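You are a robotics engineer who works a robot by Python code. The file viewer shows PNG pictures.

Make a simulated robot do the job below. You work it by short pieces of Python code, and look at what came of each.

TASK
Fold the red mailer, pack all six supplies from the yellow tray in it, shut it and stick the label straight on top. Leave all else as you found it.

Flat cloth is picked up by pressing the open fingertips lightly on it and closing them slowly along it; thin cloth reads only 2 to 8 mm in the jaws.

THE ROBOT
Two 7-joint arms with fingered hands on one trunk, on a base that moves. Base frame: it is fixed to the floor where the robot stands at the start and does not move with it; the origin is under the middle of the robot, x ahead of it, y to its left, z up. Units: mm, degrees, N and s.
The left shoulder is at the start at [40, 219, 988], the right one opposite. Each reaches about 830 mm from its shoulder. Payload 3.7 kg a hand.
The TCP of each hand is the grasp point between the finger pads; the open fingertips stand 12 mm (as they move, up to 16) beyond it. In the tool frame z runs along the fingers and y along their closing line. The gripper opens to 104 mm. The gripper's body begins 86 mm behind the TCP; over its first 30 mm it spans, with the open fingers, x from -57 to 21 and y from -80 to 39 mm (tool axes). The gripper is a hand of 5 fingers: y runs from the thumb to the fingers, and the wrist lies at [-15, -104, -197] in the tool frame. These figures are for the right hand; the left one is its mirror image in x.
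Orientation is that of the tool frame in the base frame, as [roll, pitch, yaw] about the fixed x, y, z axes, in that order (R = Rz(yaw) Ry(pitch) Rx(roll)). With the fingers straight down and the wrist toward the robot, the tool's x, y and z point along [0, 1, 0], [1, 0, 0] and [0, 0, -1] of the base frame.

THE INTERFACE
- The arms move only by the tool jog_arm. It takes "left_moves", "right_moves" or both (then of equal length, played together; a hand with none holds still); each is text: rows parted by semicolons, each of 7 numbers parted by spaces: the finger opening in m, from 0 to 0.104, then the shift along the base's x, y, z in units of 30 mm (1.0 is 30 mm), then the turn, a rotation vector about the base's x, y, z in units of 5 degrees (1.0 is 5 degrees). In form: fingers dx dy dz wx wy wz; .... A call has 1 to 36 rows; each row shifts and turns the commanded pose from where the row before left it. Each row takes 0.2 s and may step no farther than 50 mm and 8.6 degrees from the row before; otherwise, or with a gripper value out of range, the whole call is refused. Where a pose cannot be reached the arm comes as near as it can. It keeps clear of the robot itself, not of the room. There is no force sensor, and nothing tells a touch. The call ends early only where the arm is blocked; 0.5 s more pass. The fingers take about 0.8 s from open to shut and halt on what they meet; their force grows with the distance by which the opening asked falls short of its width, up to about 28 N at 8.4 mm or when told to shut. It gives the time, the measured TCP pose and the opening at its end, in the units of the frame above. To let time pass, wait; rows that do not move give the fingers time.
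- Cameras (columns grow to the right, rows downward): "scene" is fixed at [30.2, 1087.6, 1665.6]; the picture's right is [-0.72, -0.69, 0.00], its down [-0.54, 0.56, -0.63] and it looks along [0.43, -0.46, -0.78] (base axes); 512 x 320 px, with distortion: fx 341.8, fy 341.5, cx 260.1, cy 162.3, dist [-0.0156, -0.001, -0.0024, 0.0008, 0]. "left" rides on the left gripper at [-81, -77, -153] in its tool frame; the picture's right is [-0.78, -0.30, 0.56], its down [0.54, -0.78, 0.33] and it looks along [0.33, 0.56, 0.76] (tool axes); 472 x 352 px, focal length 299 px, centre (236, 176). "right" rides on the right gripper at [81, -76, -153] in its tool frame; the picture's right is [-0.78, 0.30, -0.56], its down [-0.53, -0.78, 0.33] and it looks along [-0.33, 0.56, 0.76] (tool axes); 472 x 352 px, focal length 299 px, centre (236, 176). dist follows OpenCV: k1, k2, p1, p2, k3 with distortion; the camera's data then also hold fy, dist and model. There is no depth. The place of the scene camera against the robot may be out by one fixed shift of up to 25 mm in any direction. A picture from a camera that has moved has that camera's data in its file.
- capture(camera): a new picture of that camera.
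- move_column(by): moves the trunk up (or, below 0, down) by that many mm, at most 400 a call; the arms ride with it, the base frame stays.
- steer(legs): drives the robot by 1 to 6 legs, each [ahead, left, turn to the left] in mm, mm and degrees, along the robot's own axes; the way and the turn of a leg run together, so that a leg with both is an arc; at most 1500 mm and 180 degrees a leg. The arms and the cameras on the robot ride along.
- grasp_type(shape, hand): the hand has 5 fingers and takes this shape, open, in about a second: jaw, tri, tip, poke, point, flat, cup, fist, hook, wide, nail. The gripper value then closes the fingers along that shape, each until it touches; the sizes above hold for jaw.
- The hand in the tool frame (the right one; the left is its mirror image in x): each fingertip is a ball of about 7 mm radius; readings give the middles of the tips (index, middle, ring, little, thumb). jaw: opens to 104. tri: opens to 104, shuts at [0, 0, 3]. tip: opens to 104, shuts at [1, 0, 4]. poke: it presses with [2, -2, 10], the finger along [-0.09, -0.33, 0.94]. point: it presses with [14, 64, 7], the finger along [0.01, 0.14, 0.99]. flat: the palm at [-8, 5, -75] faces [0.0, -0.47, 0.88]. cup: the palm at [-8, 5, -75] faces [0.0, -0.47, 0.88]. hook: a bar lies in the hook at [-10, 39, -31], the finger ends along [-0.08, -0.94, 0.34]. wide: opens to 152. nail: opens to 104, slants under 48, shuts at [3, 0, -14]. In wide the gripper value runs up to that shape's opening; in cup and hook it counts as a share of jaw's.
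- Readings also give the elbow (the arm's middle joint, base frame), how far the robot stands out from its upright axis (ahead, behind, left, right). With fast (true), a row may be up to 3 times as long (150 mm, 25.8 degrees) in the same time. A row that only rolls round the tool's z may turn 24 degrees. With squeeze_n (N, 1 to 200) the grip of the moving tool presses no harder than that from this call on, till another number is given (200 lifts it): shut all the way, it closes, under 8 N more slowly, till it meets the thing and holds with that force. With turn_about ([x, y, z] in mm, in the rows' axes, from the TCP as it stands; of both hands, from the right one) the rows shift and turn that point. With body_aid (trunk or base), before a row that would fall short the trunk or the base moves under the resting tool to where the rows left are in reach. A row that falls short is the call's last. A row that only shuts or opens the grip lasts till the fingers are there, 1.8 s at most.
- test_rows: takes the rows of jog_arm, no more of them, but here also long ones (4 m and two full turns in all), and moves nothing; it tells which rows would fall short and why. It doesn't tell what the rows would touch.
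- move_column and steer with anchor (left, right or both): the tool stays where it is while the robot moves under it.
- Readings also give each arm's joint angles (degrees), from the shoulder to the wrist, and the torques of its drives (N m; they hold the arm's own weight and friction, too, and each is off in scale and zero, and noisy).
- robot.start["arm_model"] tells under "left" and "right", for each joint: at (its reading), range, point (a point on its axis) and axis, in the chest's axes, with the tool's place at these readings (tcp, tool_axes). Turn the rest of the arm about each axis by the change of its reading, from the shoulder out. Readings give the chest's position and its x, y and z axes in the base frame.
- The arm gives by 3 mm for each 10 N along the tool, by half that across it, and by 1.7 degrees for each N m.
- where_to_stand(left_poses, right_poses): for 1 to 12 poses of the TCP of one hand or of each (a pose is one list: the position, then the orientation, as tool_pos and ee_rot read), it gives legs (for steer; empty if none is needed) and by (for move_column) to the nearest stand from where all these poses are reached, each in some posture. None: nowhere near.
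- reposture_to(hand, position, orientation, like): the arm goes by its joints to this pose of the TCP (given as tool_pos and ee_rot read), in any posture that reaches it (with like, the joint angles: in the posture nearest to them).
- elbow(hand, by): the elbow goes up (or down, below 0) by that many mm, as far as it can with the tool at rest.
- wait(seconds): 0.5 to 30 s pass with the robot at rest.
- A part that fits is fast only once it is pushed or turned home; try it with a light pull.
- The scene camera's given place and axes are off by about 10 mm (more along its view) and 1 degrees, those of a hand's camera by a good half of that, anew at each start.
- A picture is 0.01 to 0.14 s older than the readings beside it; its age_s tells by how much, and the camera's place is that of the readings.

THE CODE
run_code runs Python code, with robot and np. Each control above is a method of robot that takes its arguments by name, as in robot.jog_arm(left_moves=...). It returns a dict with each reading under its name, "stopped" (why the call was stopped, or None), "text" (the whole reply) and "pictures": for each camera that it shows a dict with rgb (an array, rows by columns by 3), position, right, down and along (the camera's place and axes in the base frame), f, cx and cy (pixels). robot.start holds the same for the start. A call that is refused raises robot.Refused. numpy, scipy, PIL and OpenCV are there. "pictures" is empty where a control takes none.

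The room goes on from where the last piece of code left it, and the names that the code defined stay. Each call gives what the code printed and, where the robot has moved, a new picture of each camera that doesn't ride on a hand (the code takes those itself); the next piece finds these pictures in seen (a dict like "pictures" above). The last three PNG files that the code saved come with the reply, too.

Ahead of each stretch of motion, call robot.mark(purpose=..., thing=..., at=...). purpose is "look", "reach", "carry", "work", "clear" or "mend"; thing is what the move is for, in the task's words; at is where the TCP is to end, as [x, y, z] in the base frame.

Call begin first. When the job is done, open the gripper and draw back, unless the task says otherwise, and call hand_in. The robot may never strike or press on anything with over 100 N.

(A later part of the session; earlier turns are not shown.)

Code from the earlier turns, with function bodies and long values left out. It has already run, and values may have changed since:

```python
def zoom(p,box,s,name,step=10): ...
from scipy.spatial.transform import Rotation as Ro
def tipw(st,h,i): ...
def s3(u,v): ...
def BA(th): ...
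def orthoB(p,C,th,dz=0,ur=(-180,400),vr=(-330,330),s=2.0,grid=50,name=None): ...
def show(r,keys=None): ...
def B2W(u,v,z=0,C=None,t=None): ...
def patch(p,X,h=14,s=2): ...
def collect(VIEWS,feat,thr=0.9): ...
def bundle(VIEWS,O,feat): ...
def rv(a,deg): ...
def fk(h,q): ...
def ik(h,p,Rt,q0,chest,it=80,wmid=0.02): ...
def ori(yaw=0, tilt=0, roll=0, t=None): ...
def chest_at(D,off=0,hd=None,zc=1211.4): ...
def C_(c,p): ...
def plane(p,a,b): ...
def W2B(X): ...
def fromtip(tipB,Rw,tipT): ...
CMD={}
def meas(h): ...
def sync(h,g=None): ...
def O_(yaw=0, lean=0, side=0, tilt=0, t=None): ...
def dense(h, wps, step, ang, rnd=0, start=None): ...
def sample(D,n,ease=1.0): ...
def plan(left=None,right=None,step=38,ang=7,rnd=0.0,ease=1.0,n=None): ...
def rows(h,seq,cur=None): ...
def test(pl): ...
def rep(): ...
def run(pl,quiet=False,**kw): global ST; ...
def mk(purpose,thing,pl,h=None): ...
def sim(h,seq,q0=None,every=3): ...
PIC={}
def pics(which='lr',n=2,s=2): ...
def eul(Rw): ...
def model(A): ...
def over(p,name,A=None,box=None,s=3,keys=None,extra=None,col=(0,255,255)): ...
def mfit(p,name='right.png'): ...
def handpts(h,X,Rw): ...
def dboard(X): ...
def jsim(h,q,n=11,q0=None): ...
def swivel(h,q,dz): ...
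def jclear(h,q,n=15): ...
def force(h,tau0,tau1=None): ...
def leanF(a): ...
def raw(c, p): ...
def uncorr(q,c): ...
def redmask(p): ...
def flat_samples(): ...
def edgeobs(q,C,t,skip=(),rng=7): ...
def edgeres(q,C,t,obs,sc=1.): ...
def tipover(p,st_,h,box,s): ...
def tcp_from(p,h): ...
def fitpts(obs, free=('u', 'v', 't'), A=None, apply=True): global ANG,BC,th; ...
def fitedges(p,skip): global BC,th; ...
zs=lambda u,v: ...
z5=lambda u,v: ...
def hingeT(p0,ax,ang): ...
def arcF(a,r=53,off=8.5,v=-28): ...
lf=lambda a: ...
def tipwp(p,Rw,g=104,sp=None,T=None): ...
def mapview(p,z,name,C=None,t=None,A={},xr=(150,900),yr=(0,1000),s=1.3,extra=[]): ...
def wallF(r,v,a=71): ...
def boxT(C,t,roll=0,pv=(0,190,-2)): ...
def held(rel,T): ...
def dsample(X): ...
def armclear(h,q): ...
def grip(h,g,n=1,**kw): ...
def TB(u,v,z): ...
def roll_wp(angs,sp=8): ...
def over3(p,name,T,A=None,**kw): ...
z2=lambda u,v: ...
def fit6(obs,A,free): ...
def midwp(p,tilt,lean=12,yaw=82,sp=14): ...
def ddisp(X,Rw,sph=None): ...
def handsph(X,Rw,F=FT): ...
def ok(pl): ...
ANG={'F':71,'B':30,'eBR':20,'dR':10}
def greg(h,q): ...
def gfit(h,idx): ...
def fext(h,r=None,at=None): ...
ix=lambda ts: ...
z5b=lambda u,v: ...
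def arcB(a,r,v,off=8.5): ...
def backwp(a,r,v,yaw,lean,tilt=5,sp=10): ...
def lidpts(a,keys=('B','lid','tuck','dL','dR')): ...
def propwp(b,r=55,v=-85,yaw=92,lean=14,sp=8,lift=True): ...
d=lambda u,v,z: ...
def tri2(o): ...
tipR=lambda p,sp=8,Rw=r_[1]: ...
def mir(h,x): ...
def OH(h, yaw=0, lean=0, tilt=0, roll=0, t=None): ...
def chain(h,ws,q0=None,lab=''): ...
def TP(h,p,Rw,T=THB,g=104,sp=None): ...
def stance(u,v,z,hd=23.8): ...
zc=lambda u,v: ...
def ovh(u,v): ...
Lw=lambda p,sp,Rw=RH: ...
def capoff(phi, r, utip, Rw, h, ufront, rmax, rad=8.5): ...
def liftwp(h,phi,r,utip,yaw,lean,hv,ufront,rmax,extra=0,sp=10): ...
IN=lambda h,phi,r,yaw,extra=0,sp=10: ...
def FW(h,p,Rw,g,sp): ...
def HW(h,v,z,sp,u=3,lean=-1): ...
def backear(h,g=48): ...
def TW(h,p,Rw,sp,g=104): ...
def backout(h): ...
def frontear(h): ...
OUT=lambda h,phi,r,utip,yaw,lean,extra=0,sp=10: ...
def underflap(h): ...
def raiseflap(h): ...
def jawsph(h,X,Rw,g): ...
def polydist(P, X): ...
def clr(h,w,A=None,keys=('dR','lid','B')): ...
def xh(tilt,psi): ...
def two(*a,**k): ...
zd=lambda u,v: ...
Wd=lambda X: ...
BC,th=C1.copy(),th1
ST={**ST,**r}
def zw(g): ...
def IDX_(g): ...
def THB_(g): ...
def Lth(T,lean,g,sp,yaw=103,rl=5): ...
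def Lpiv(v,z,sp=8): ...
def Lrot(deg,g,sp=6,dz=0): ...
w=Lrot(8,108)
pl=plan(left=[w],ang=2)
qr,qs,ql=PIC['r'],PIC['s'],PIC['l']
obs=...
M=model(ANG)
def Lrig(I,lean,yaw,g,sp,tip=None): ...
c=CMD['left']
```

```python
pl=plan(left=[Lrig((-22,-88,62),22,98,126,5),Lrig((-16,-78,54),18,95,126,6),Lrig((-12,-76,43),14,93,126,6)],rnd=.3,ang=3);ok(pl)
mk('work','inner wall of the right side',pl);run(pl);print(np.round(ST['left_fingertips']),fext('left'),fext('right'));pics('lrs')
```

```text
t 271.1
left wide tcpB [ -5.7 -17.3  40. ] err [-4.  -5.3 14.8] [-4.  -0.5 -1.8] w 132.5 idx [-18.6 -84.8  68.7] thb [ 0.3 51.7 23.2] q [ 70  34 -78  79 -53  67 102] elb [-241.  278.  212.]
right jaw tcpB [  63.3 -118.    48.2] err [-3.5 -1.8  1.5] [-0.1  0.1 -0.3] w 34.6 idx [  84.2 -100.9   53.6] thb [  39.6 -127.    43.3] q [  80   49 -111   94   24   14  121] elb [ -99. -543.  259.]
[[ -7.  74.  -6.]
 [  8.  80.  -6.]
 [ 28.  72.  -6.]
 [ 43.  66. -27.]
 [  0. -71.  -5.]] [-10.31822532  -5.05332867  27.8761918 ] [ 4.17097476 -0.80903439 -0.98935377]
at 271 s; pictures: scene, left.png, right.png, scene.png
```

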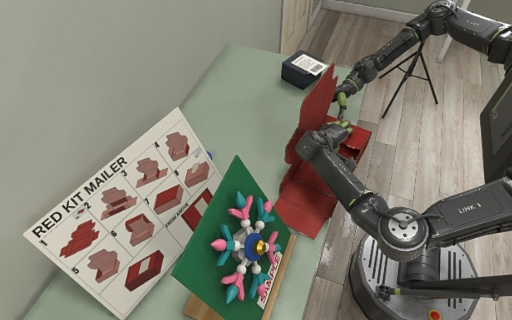

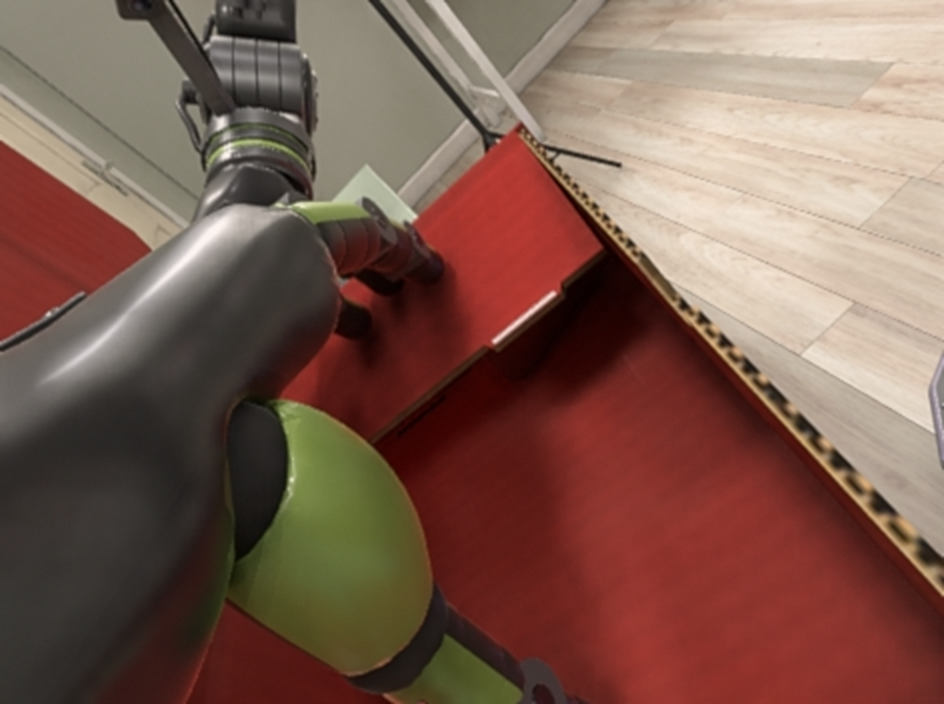

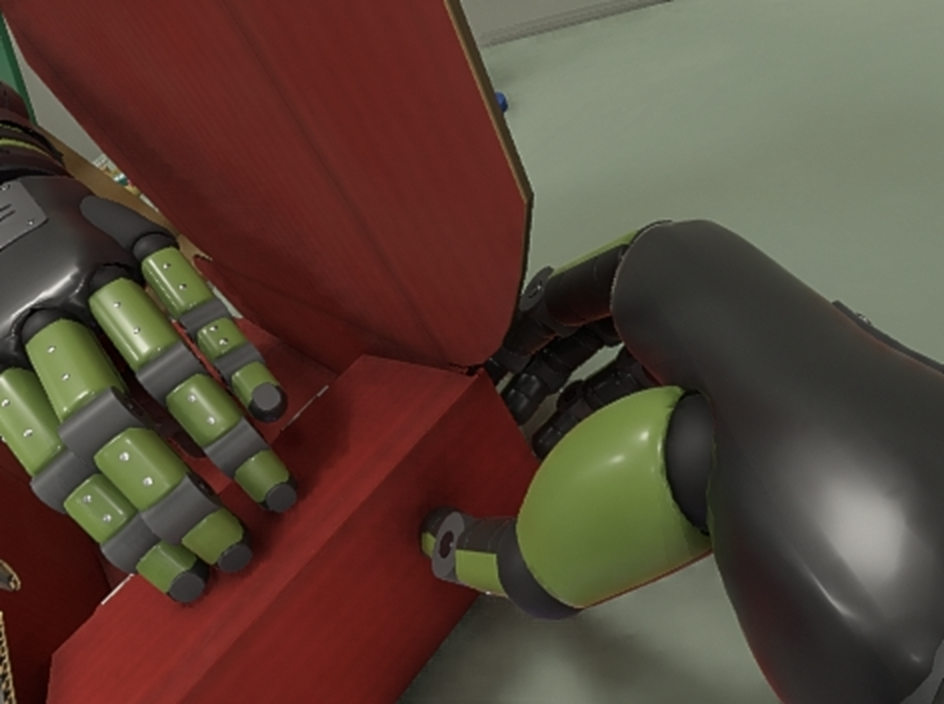

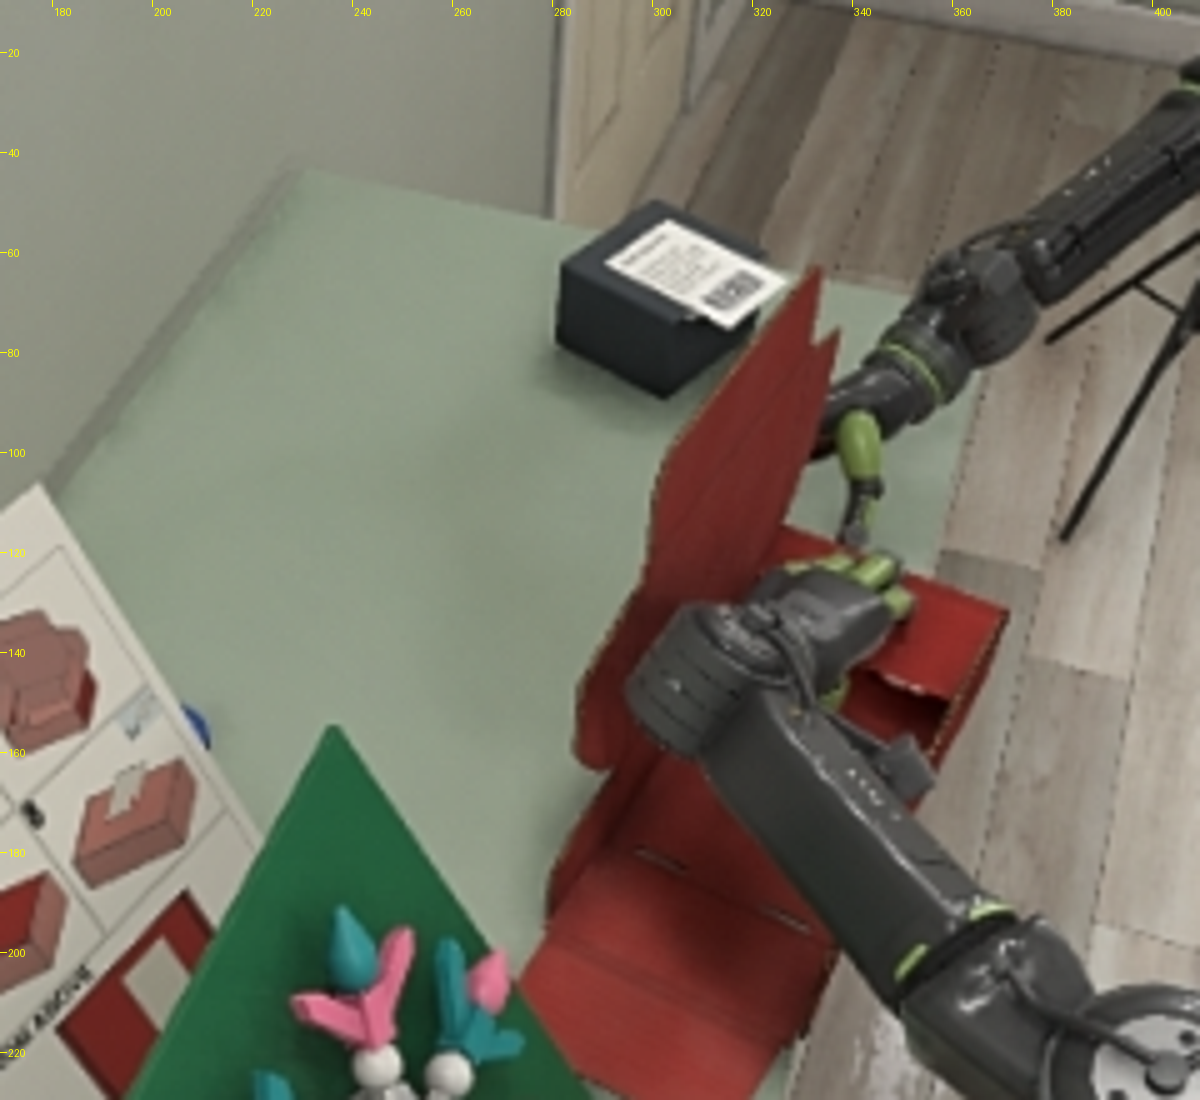

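```python
tipL=np.array([-6,70,-4.])
pl=plan(left=[Lrig((-18,-82,62),20,95,126,6,tipL),Lrig((-19,-80,79),24,95,126,4,tipL)],rnd=.3,ang=3);ok(pl)
mk('mend','inner wall of the right side',pl);run(pl);print(np.round(ST['left_fingertips']),fext('left'),fext('right'));pics('lr')
```

```text
t 273.2
left wide tcpB [ -7.2 -17.1  46.2] err [ 0.4  1.3 -0.6] [-0.4 -0.1 -0. ] w 116.1 idx [-18.8 -79.5  78.9] thb [-1.4 47.7 22.2] q [ 68  35 -75  77 -48  69  99] elb [-248.  276.  202.]
right jaw tcpB [  64.  -115.    47.9] err [-2.8  1.1  1.2] [ 0.   0.2 -0.1] w 34.7 idx [ 84.2 -98.2  53.6] thb [  39.8 -123.8   44. ] q [  80   49 -111   95   24   14  121] elb [-102. -549.  261.]
[[ -6.  71.  -4.]
 [ 13.  57.   1.]
 [ 28.  69.  -6.]
 [ 43.  66. -27.]
 [  0. -69.  -5.]] [0.24452244 1.83192411 3.76883668] [ 2.21385148  1.36922304 -0.18607764]
at 274 s; pictures: scene, left.png, right.png
```

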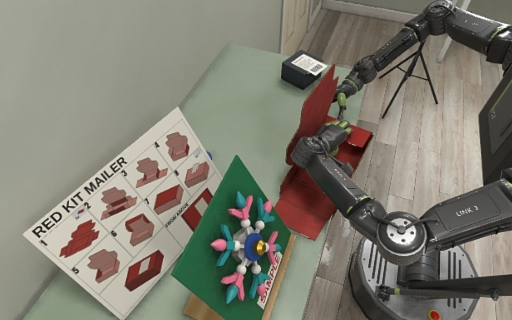

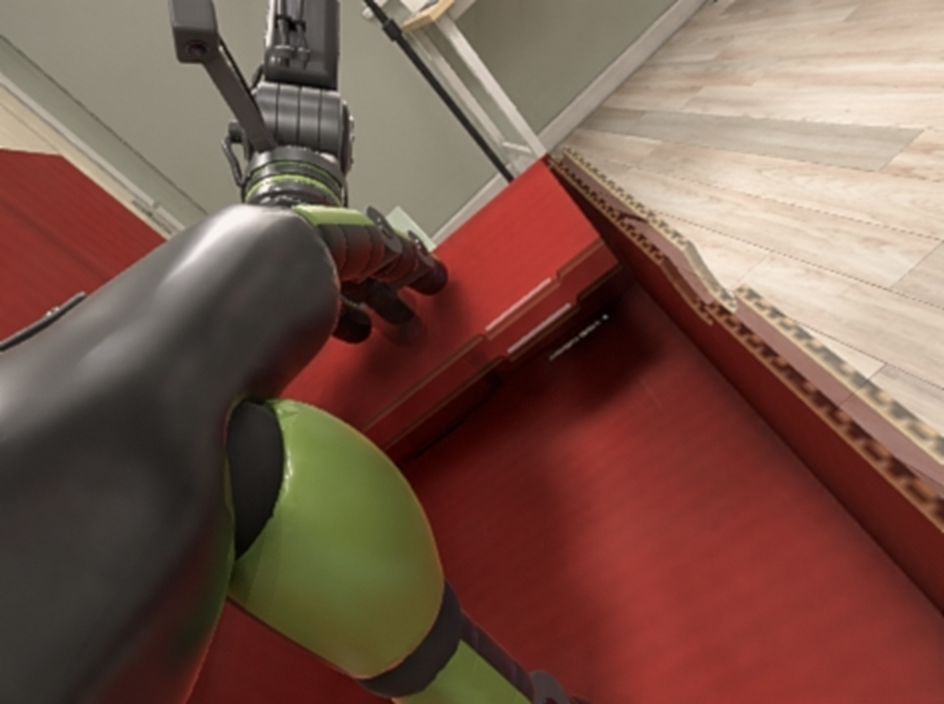

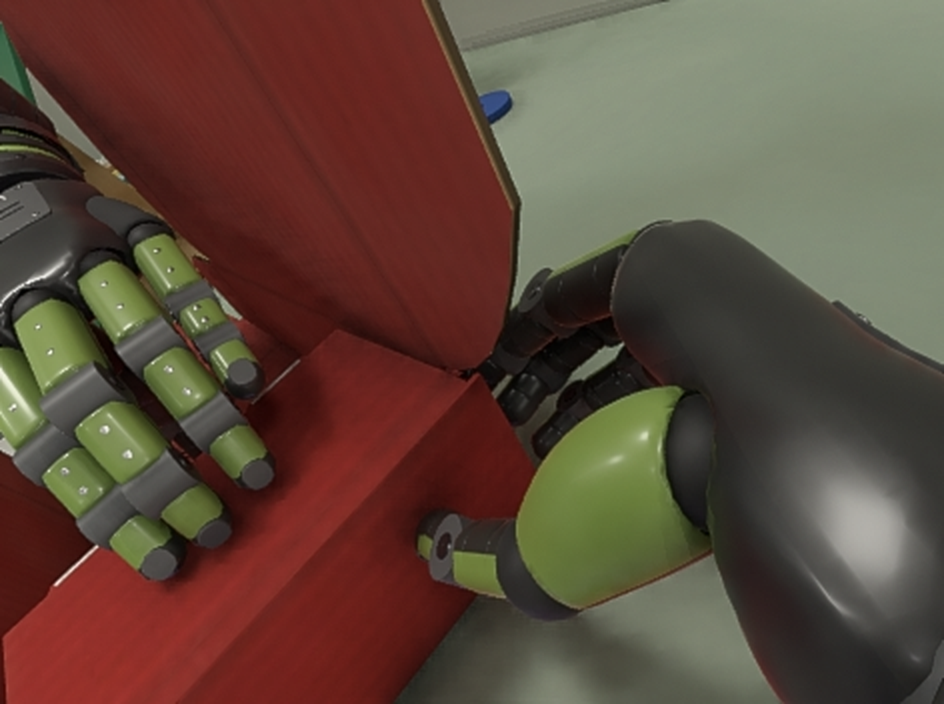

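```python
pl=plan(left=[Lrig((-18,-80,66),21,94,126,5,tipL),Lrig((-16,-78,52),17,93,126,5,tipL)],rnd=.3,ang=3);ok(pl)
mk('work','inner wall of the right side',pl);run(pl);print(np.round(ST['left_fingertips']),fext('left'),fext('right'));pics('lrs',n=1)
```

```text
t 275.6
left wide tcpB [ -5.3 -11.9  28.2] err [1.2 0.7 0.5] [-0.7 -0.2  0.1] w 124.6 idx [-14.8 -78.   53.3] thb [-2.1 54.9 11. ] q [ 69  36 -78  80 -54  65 104] elb [-249.  276.  209.]
right jaw tcpB [  63.9 -114.6   47.9] err [-2.9  1.5  1.2] [ 0.   0.2 -0.1] w 34.1 idx [ 83.3 -98.3  53.4] thb [  39.7 -123.7   44.3] q [  80   49 -111   94   24   14  121] elb [-100. -548.  259.]
[[ -6.  71.  -4.]
 [ 12.  66.  -1.]
 [ 28.  69.  -6.]
 [ 43.  66. -27.]
 [ -0. -69.  -4.]] [-0.54044541  0.89254971  4.33371355] [ 1.55408866  1.88124639 -0.02945093]
at 276 s; pictures: scene, left.png, right.png, scene.png
```

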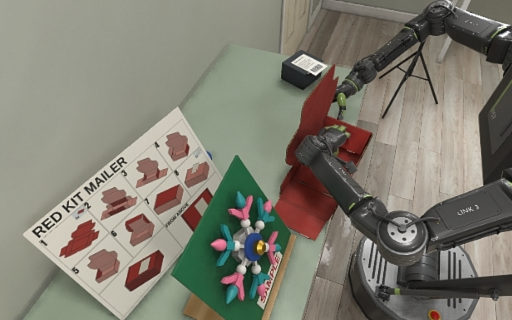

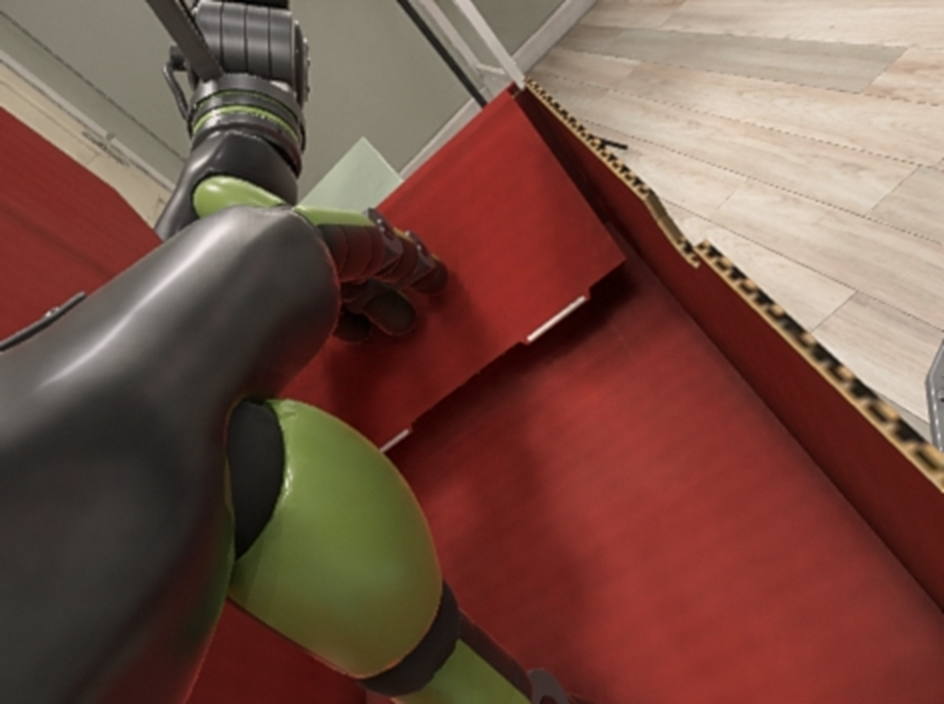

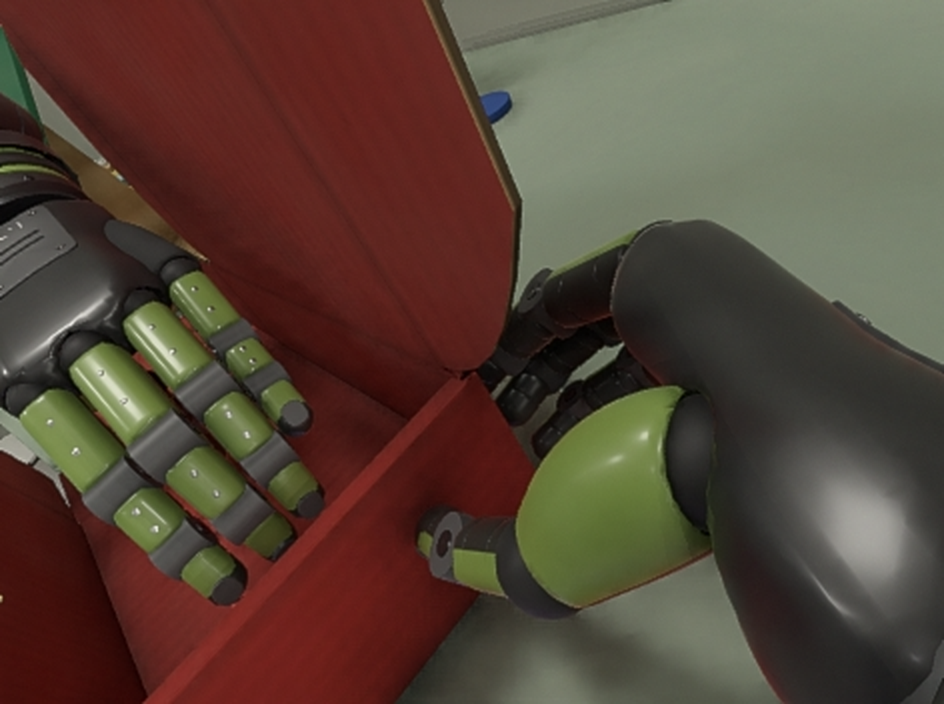

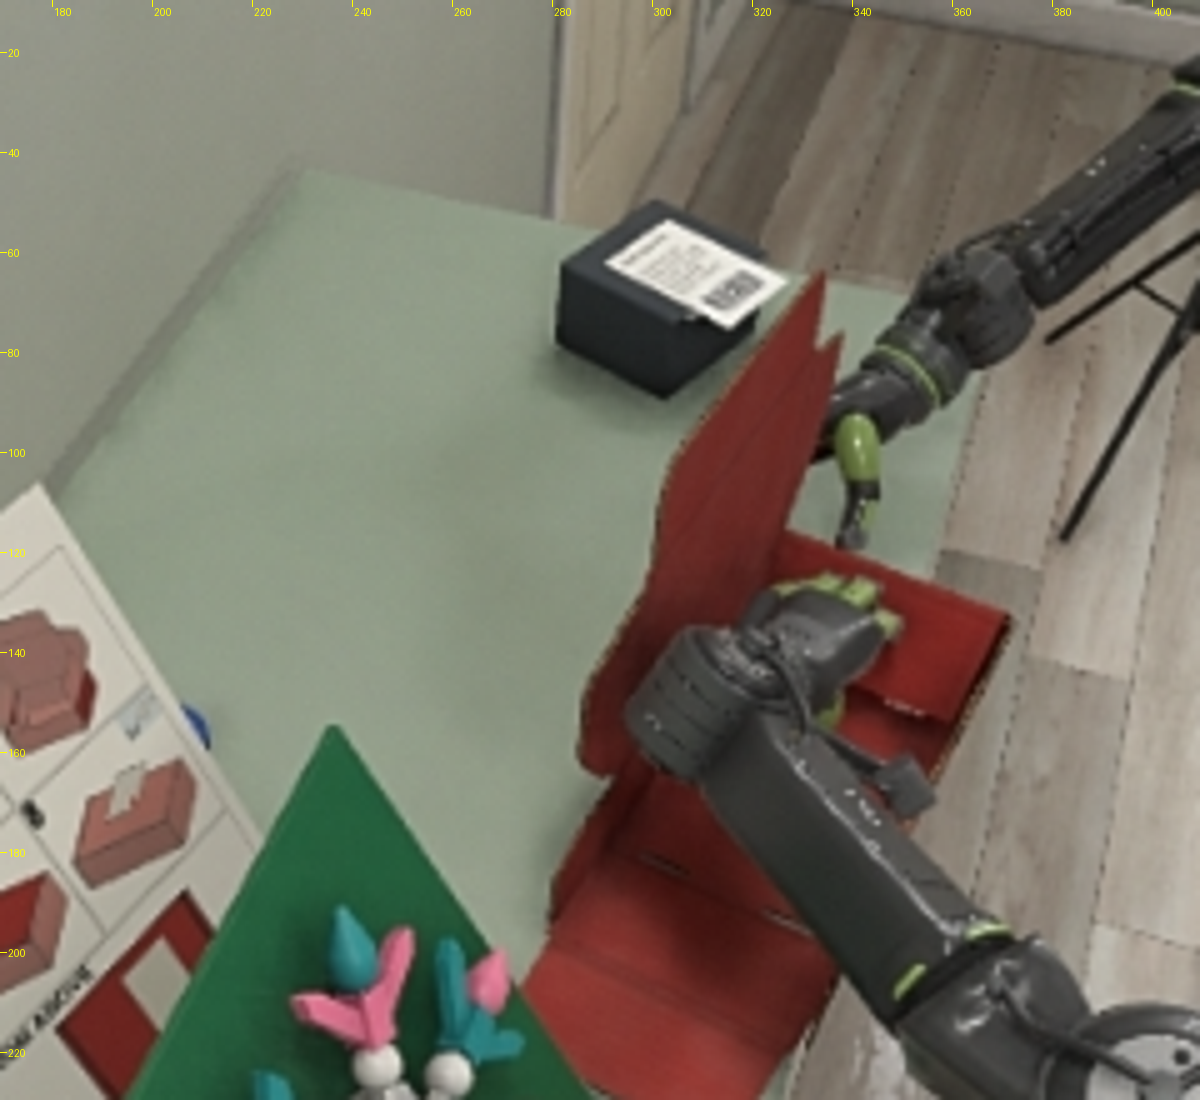

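```python
import inspect
pics('lrs',1)
```

```text
at 276 s; pictures: left.png, right.png, scene.png
```

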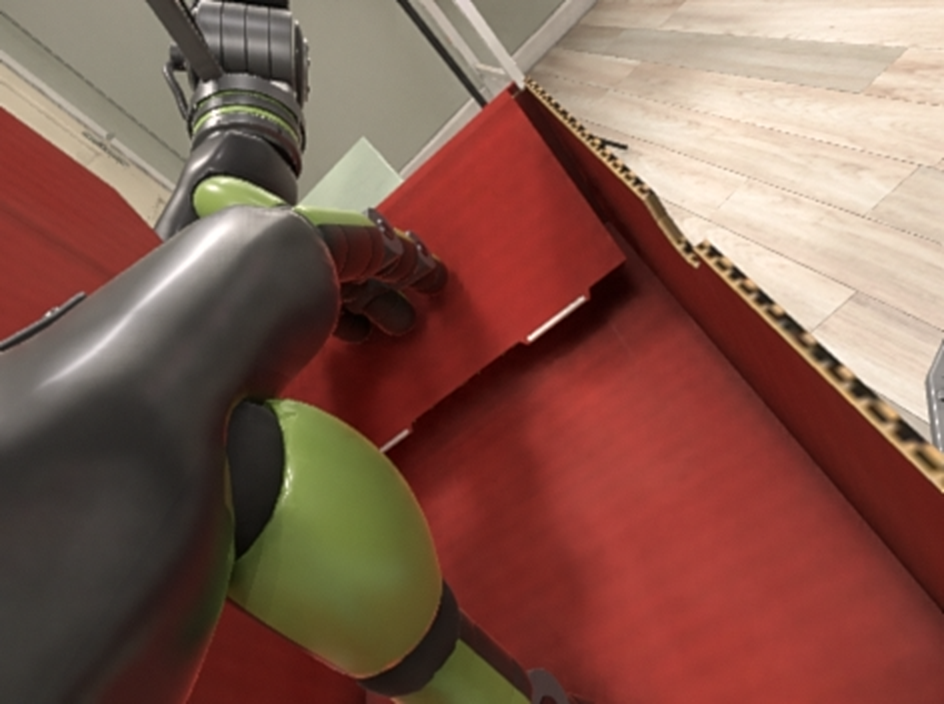

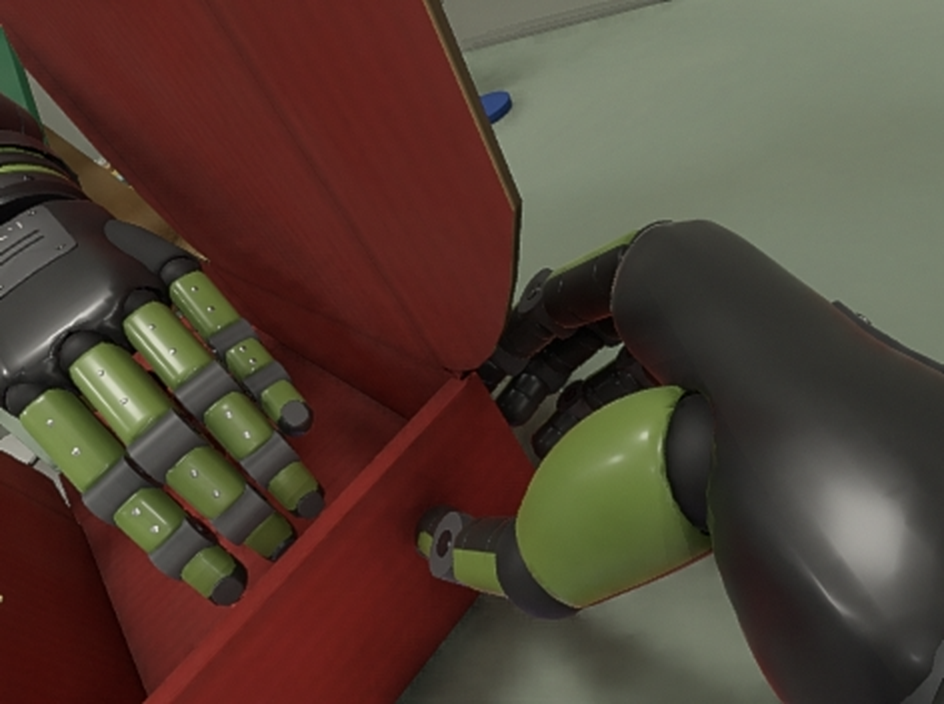

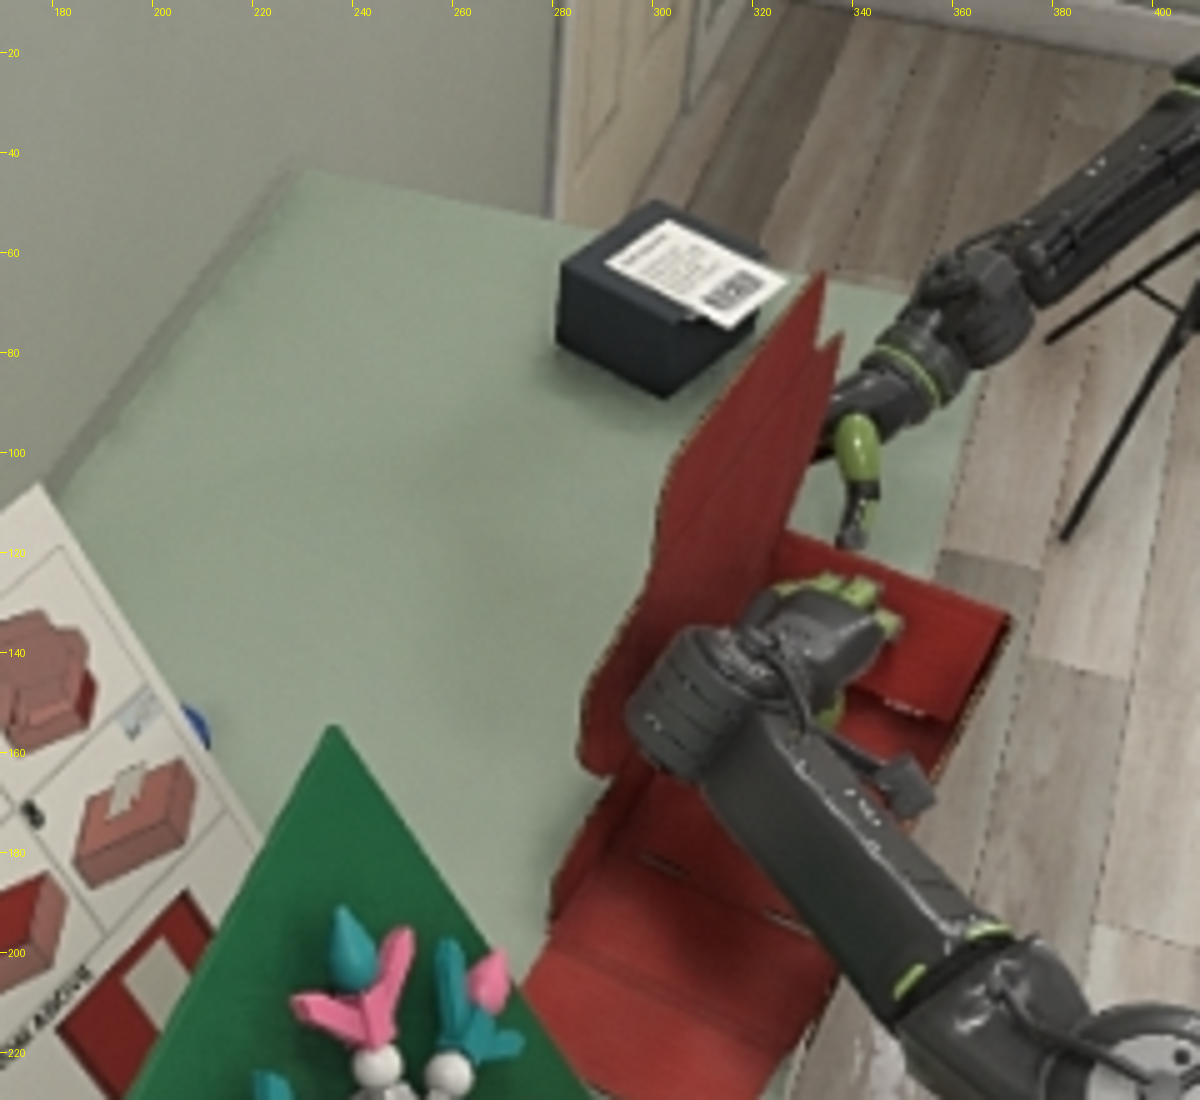

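```python
rep();print(ANG,BC,th);print(fext('left'),fext('right'))
```

```text
left wide tcpB [ -5.3 -11.9  28.2] err [1.2 0.7 0.5] [-0.7 -0.2  0.1] w 124.6 idx [-14.8 -78.   53.3] thb [-2.1 54.9 11. ] q [ 69  36 -78  80 -54  65 104] elb [-249.  276.  209.]
right jaw tcpB [  63.9 -114.6   47.9] err [-2.9  1.5  1.2] [ 0.   0.2 -0.1] w 34.1 idx [ 83.3 -98.3  53.4] thb [  39.7 -123.7   44.3] q [  80   49 -111   94   24   14  121] elb [-100. -548.  259.]
{'F': np.float64(86.41368917226124), 'B': np.float64(90.2288328914537), 'dR': np.float64(-1.3608027988703437), 'eBR': np.float64(90.34382354282052), 'lid': np.float64(1.8552952790147117), 'eFR': np.float64(115.60488621009081), 'sR': 57, 'iR': np.float64(46.75548543358202), 'oR': np.float64(86.8863513971932)} [330.74238949 442.01303801 853.55243067] 0.20138324899305193
[-0.54044541  0.89254971  4.33371355] [ 1.55408866  1.88124639 -0.02945093]
at 276 s; pictures: none, as the robot has not moved
```

```python
A={**ANG,'F':88,'oR':90,'sR':70,'iR':57,'eFR':90,'eBR':90}
over(PIC['l'],'a.png',A,s=3);over(PIC['r'],'b.png',A,s=3);over(PIC['s'],'c.png',A,box=(260,80,400,240),s=7)
```

```text
at 276 s; pictures: a.png, b.png, c.png
```

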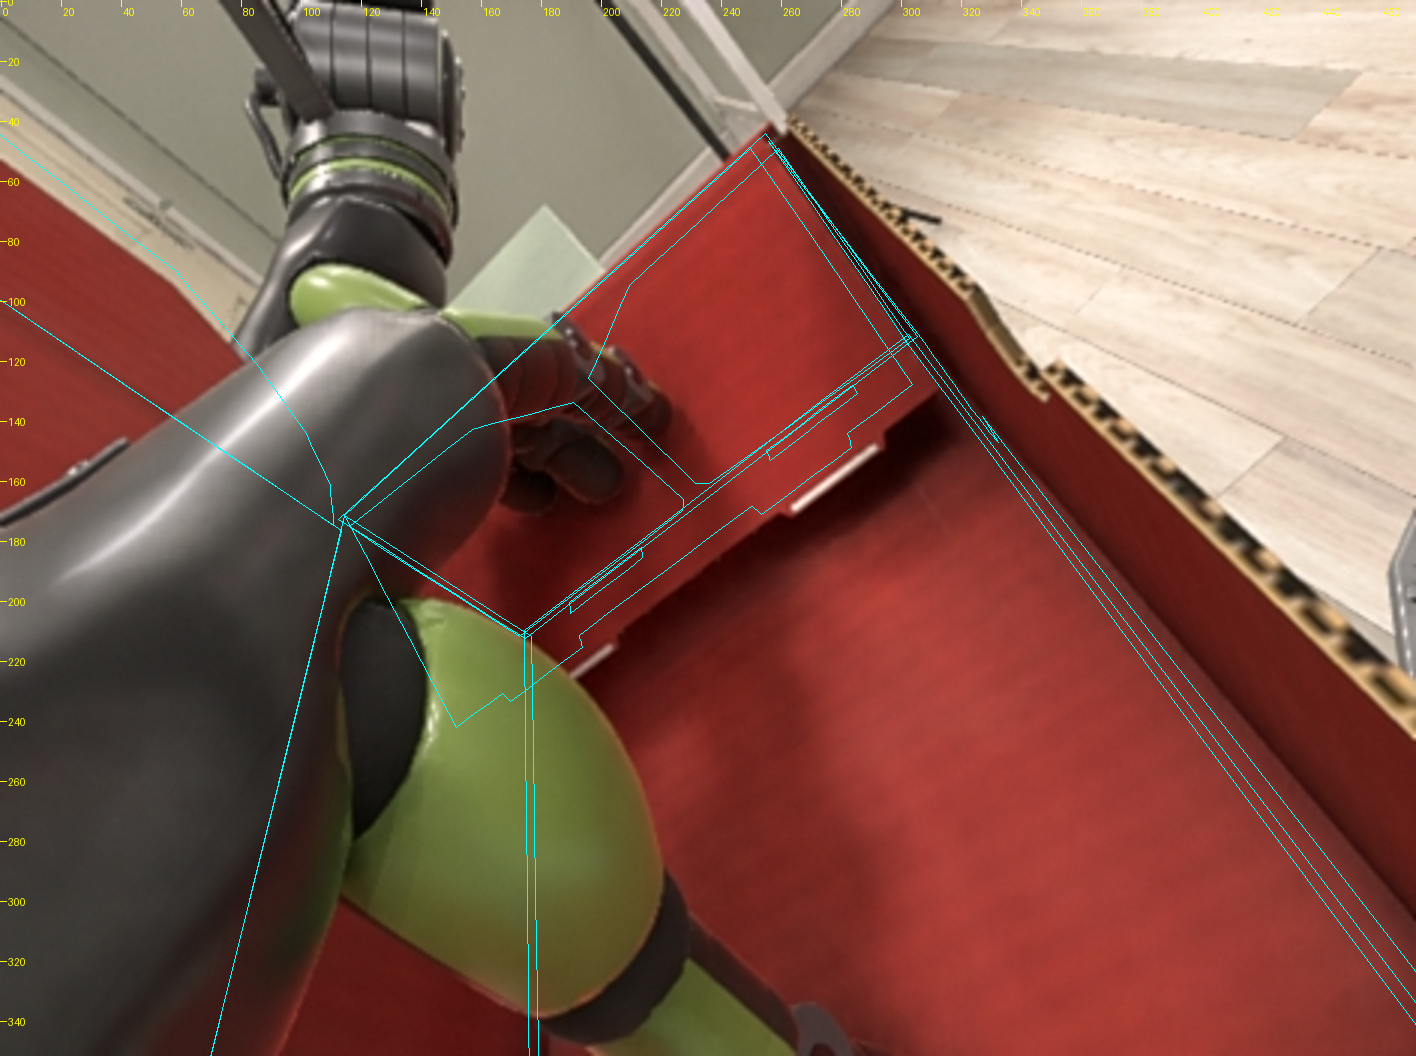

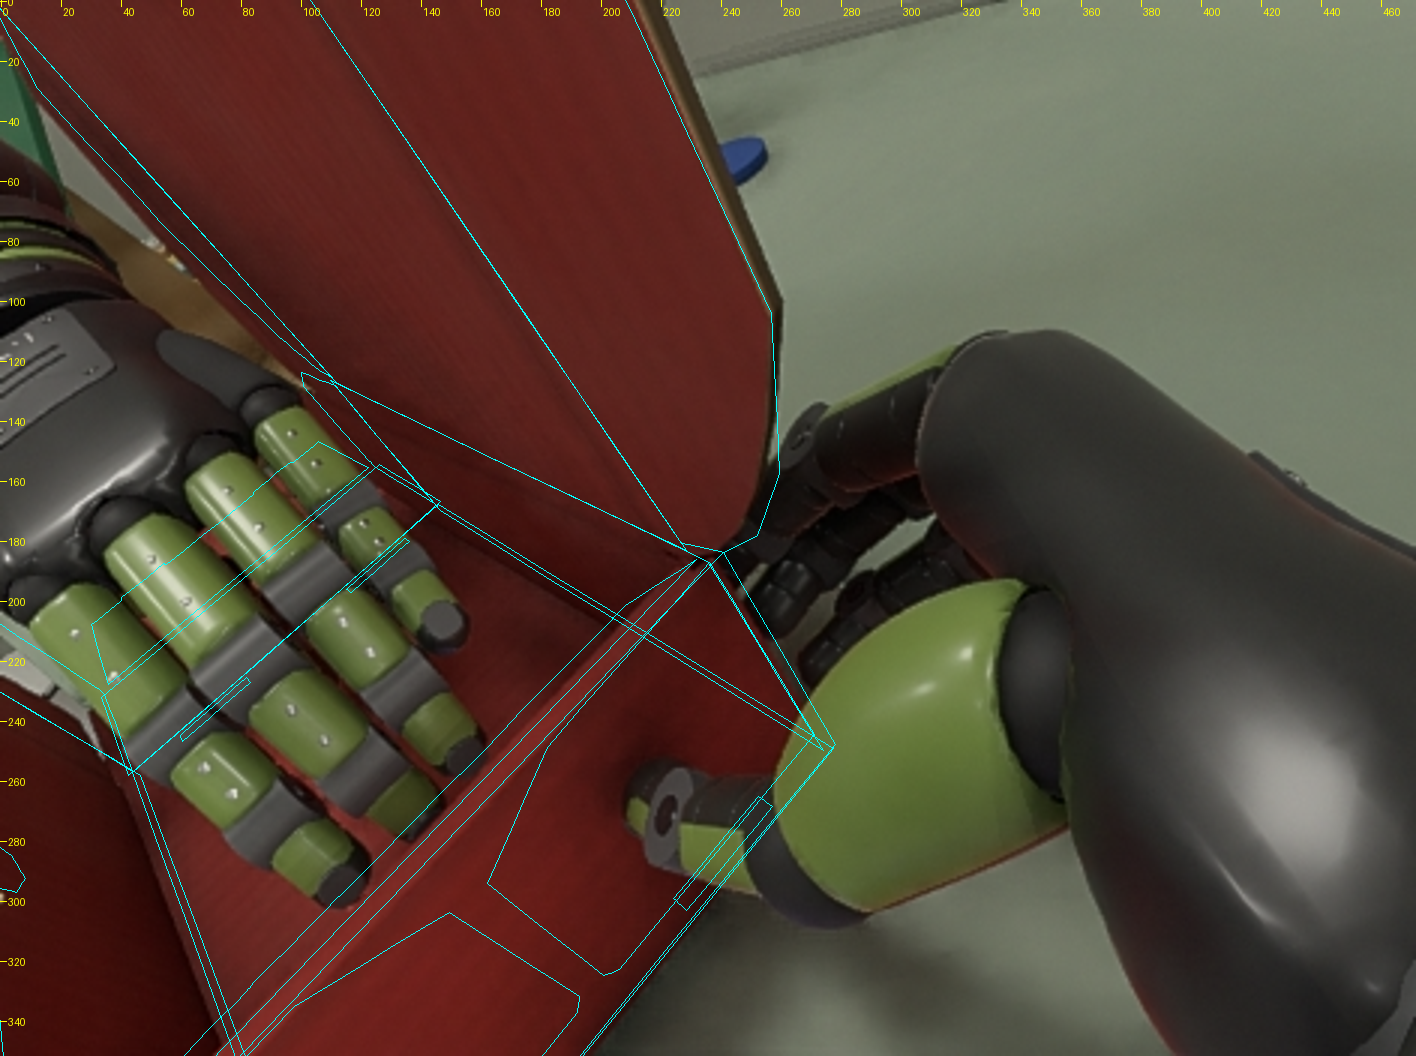

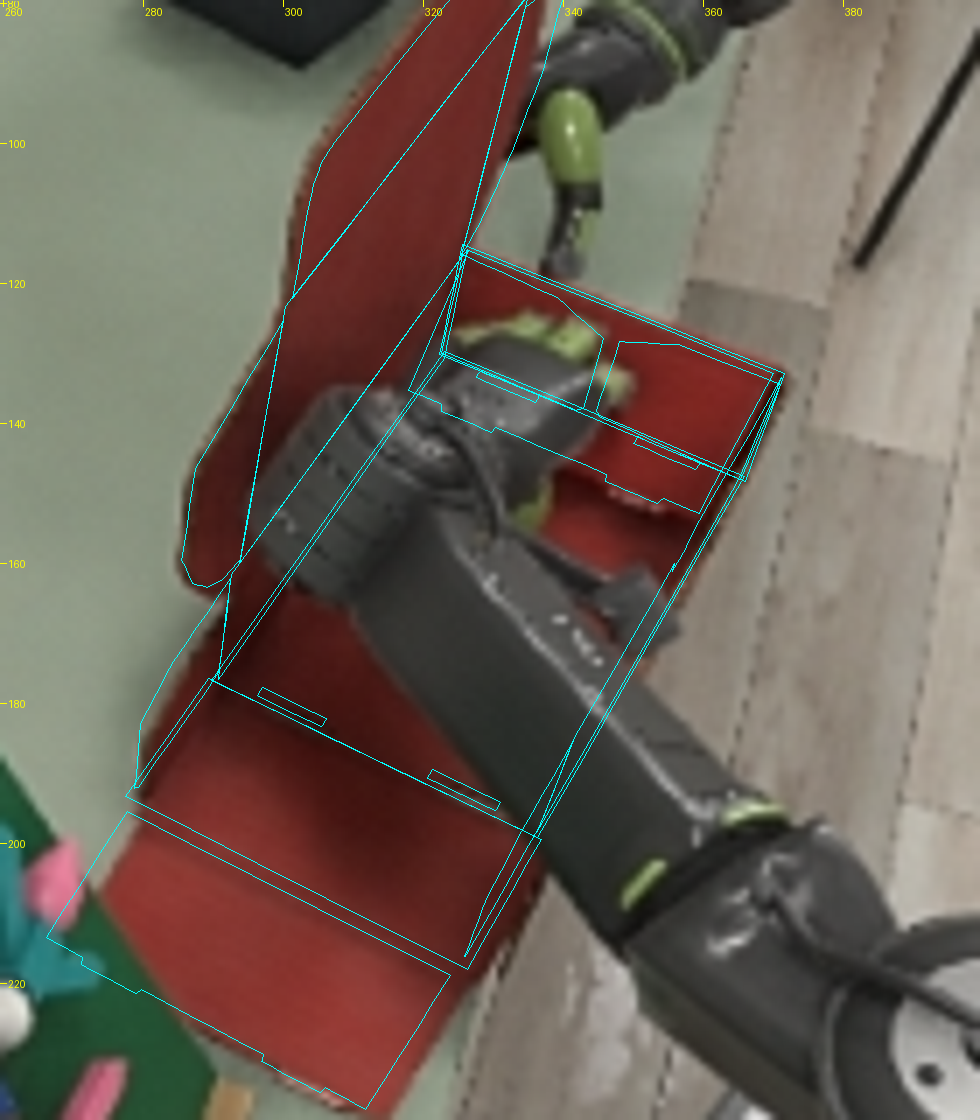

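```python
z3=lambda u,v:np.array([u,v])/3-.5
z7=lambda u,v:np.array([260,80])+np.array([u,v])/7-.5
A={**ANG,'F':88,'oR':90,'sR':70,'iR':57,'eFR':90,'eBR':90}
zoom(PIC['s'],(260,170,380,260),9,'a.png',10)
obs=[(PIC['l'],('iR',1),z3(937,391)),(PIC['l'],('iR',3),z3(879,449)),(PIC['l'],('iR',4),z3(794,514)),(PIC['l'],('oR',1),z3(776,119)),(PIC['l'],('F',4),z3(1018,372)),(PIC['r'],('oR',2),z3(708,562)),(PIC['r'],('dR',4),z3(776,302)),(PIC['s'],('oR',1),z7(786,378)),(PIC['s'],('iR',1),z7(700,522))]
fitpts(obs,free=('u','v','t','iR','F','lid'),A=A,apply=False)
```

```text
{'u': np.float64(-3.1), 'v': np.float64(1.4), 't': np.float64(-0.1), 'iR': np.float64(69.8), 'F': np.float64(86.0), 'lid': np.float64(-2.8)} res [-0.7 -1.4 -0.5 -1.2 -0.7 -1.9  0.7  2.1  0.9 12.5  0.1 -0.1 -0.2 -0.2
  0.7  0.2  1.1 -0.4]
at 276 s; pictures: a.png
```

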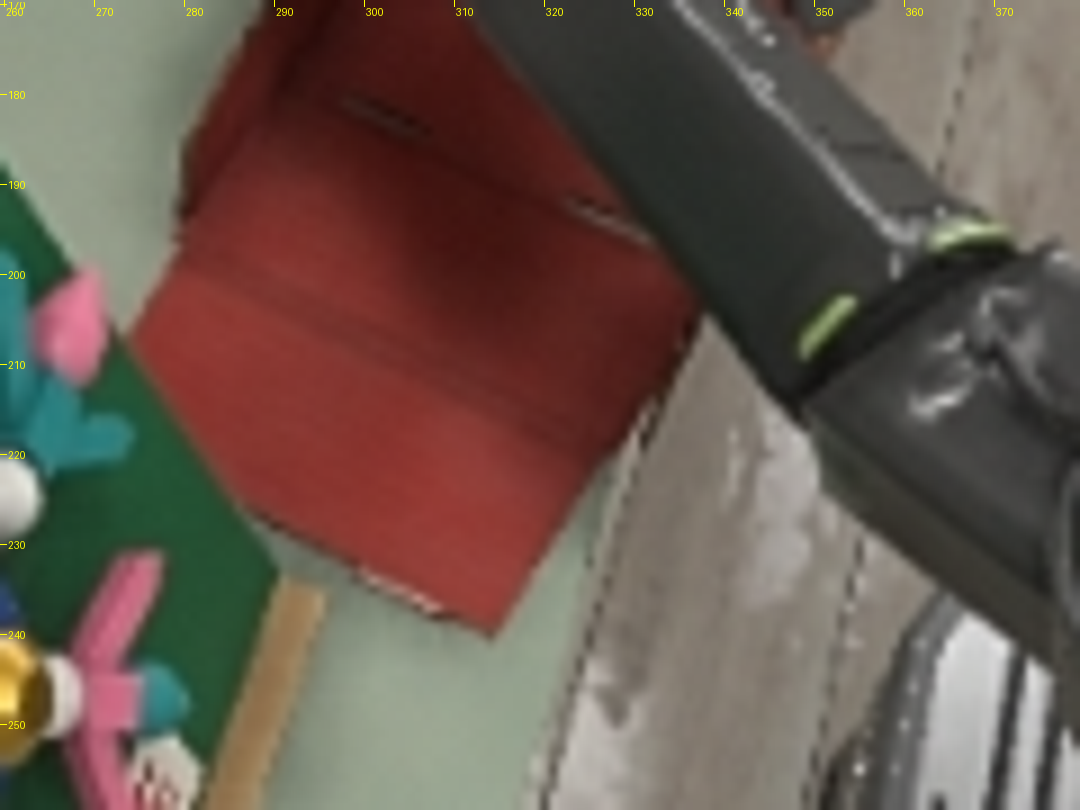

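```python
obs2=[o for o in obs if o[1]!=('F',4)]+[(PIC['s'],('iL',1),np.array([314.3,240.4]))]
fitpts(obs2,free=('u','v','t','iR','lid','oR'),A=A,apply=True)
rep();print([W2B(np.array(ST['left_tool_pos'])+meas('left')[1]@np.array(f)).round(1) for f in ST['left_fingertips']])
M=model(ANG);print(M['iR'].round(1)[[0,1,3,10,11]])
print(ST['left_fingertips'])
for u,v in((-76,-117),(0,-117),(76,-117),(-76,0),(-76,117),(-71,264)): print(u,v,ovh(u,v))
```

```text
{'u': np.float64(-3.4), 'v': np.float64(0.8), 't': np.float64(0.2), 'iR': np.float64(67.7), 'lid': np.float64(-2.2), 'oR': np.float64(91.5)} res [-0.2 -0.7 -0.1 -0.3 -0.4 -0.8  0.6  2.8 -1.2 -1.2  0.   0.1  0.5  0.3
  1.  -0.1 -1.2 -1.5]
pose [327.3 442.1 853.6] 11.72
left wide tcpB [ -2.  -12.6  28.2] err [1.2 0.7 0.5] [-0.7 -0.2  0.1] w 124.6 idx [-11.7 -78.7  53.3] thb [ 1.4 54.1 11. ] q [ 69  36 -78  80 -54  65 104] elb [-245.  276.  209.]
right jaw tcpB [  67.  -115.6   47.9] err [-2.9  1.5  1.2] [ 0.   0.2 -0.1] w 34.1 idx [ 86.4 -99.4  53.4] thb [  42.7 -124.6   44.3] q [  80   49 -111   94   24   14  121] elb [ -98. -548.  259.]
[array([-11.7, -78.7,  53.3]), array([  6.4, -75.7,  49.6]), array([ 22.5, -78.4,  55.2]), array([ 38. , -70. ,  74.2]), array([ 1.4, 54.1, 11. ])]
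[[ -73.5 -110.6   71.4]
 [ -71.   -65.1   18.9]
 [ -53.   -63.2   16.6]
 [  71.   -65.1   18.9]
 [  73.5 -110.6   71.4]]
[[-6.0, 71.0, -3.7], [11.9, 66.0, -1.3], [28.1, 69.4, -6.0], [43.2, 66.4, -26.9], [-0.3, -68.9, -3.9]]
-76 -117 52.1
0 -117 -22.2
76 -117 -96.5
-76 0 27.7
-76 117 3.3
-71 264 -32.3
at 276 s; pictures: none, as the robot has not moved
```

```python
ws=[Lrig((-9,-83.5,42),12.5,93,126,7,tipL),Lrig((-6,-92,33),8.8,93,126,6,tipL),Lrig((-5,-98,31),8.2,93,126,4,tipL)]
for w in ws: print(W2B(w[0]+w[1]@np.array([-.3,-68.9,-3.9])).round(1))
chain('left',ws)
pl=plan(left=ws,rnd=.3);ok(pl);mk('work','right inner wall of the red mailer',pl);run(pl)
print(fext('left'),fext('right'));pics('lrs',1)
```

```text
[ 3.8 51.6 11.8]
[ 6.9 44.8 11.7]
[ 7.9 39.  11.1]
 l [  1. -16.  23.] [ 73  34 -83  80 -57  64 107] e0 elb [-231.  272.  223.] wr [ 23. 127. 193.] smp 173
 l [  4. -24.  18.] [ 75  32 -85  81 -60  63 110] e0 elb [-221.  264.  230.] wr [ 26. 109. 197.] smp 185
 l [  5. -30.  17.] [ 75  32 -85  81 -61  62 111] e0 elb [-218.  260.  230.] wr [ 26. 101. 197.] smp 190
t 277.3
left wide tcpB [  6.1 -25.4  19.3] err [1.5 4.2 2.3] [-1.  -0.2 -0.1] w 126.2 idx [ -3.7 -94.5  34.3] thb [ 9.6 43.1 12.2] q [ 74  32 -83  80 -61  64 111] elb [-222.  263.  221.]
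right jaw tcpB [  68.8 -119.7   48.4] err [-1.1 -2.6  1.7] [-0.2  0.1  0.1] w 34.6 idx [  86.9 -103.7   53.1] thb [  43.7 -129.    43.6] q [  81   49 -112   94   24   14  122] elb [-102. -544.  259.]
[-1.22150411  8.12609199  7.46906536] [ 2.47551835 -4.9461871   2.10832951]
at 277 s; pictures: scene, left.png, right.png, scene.png
```

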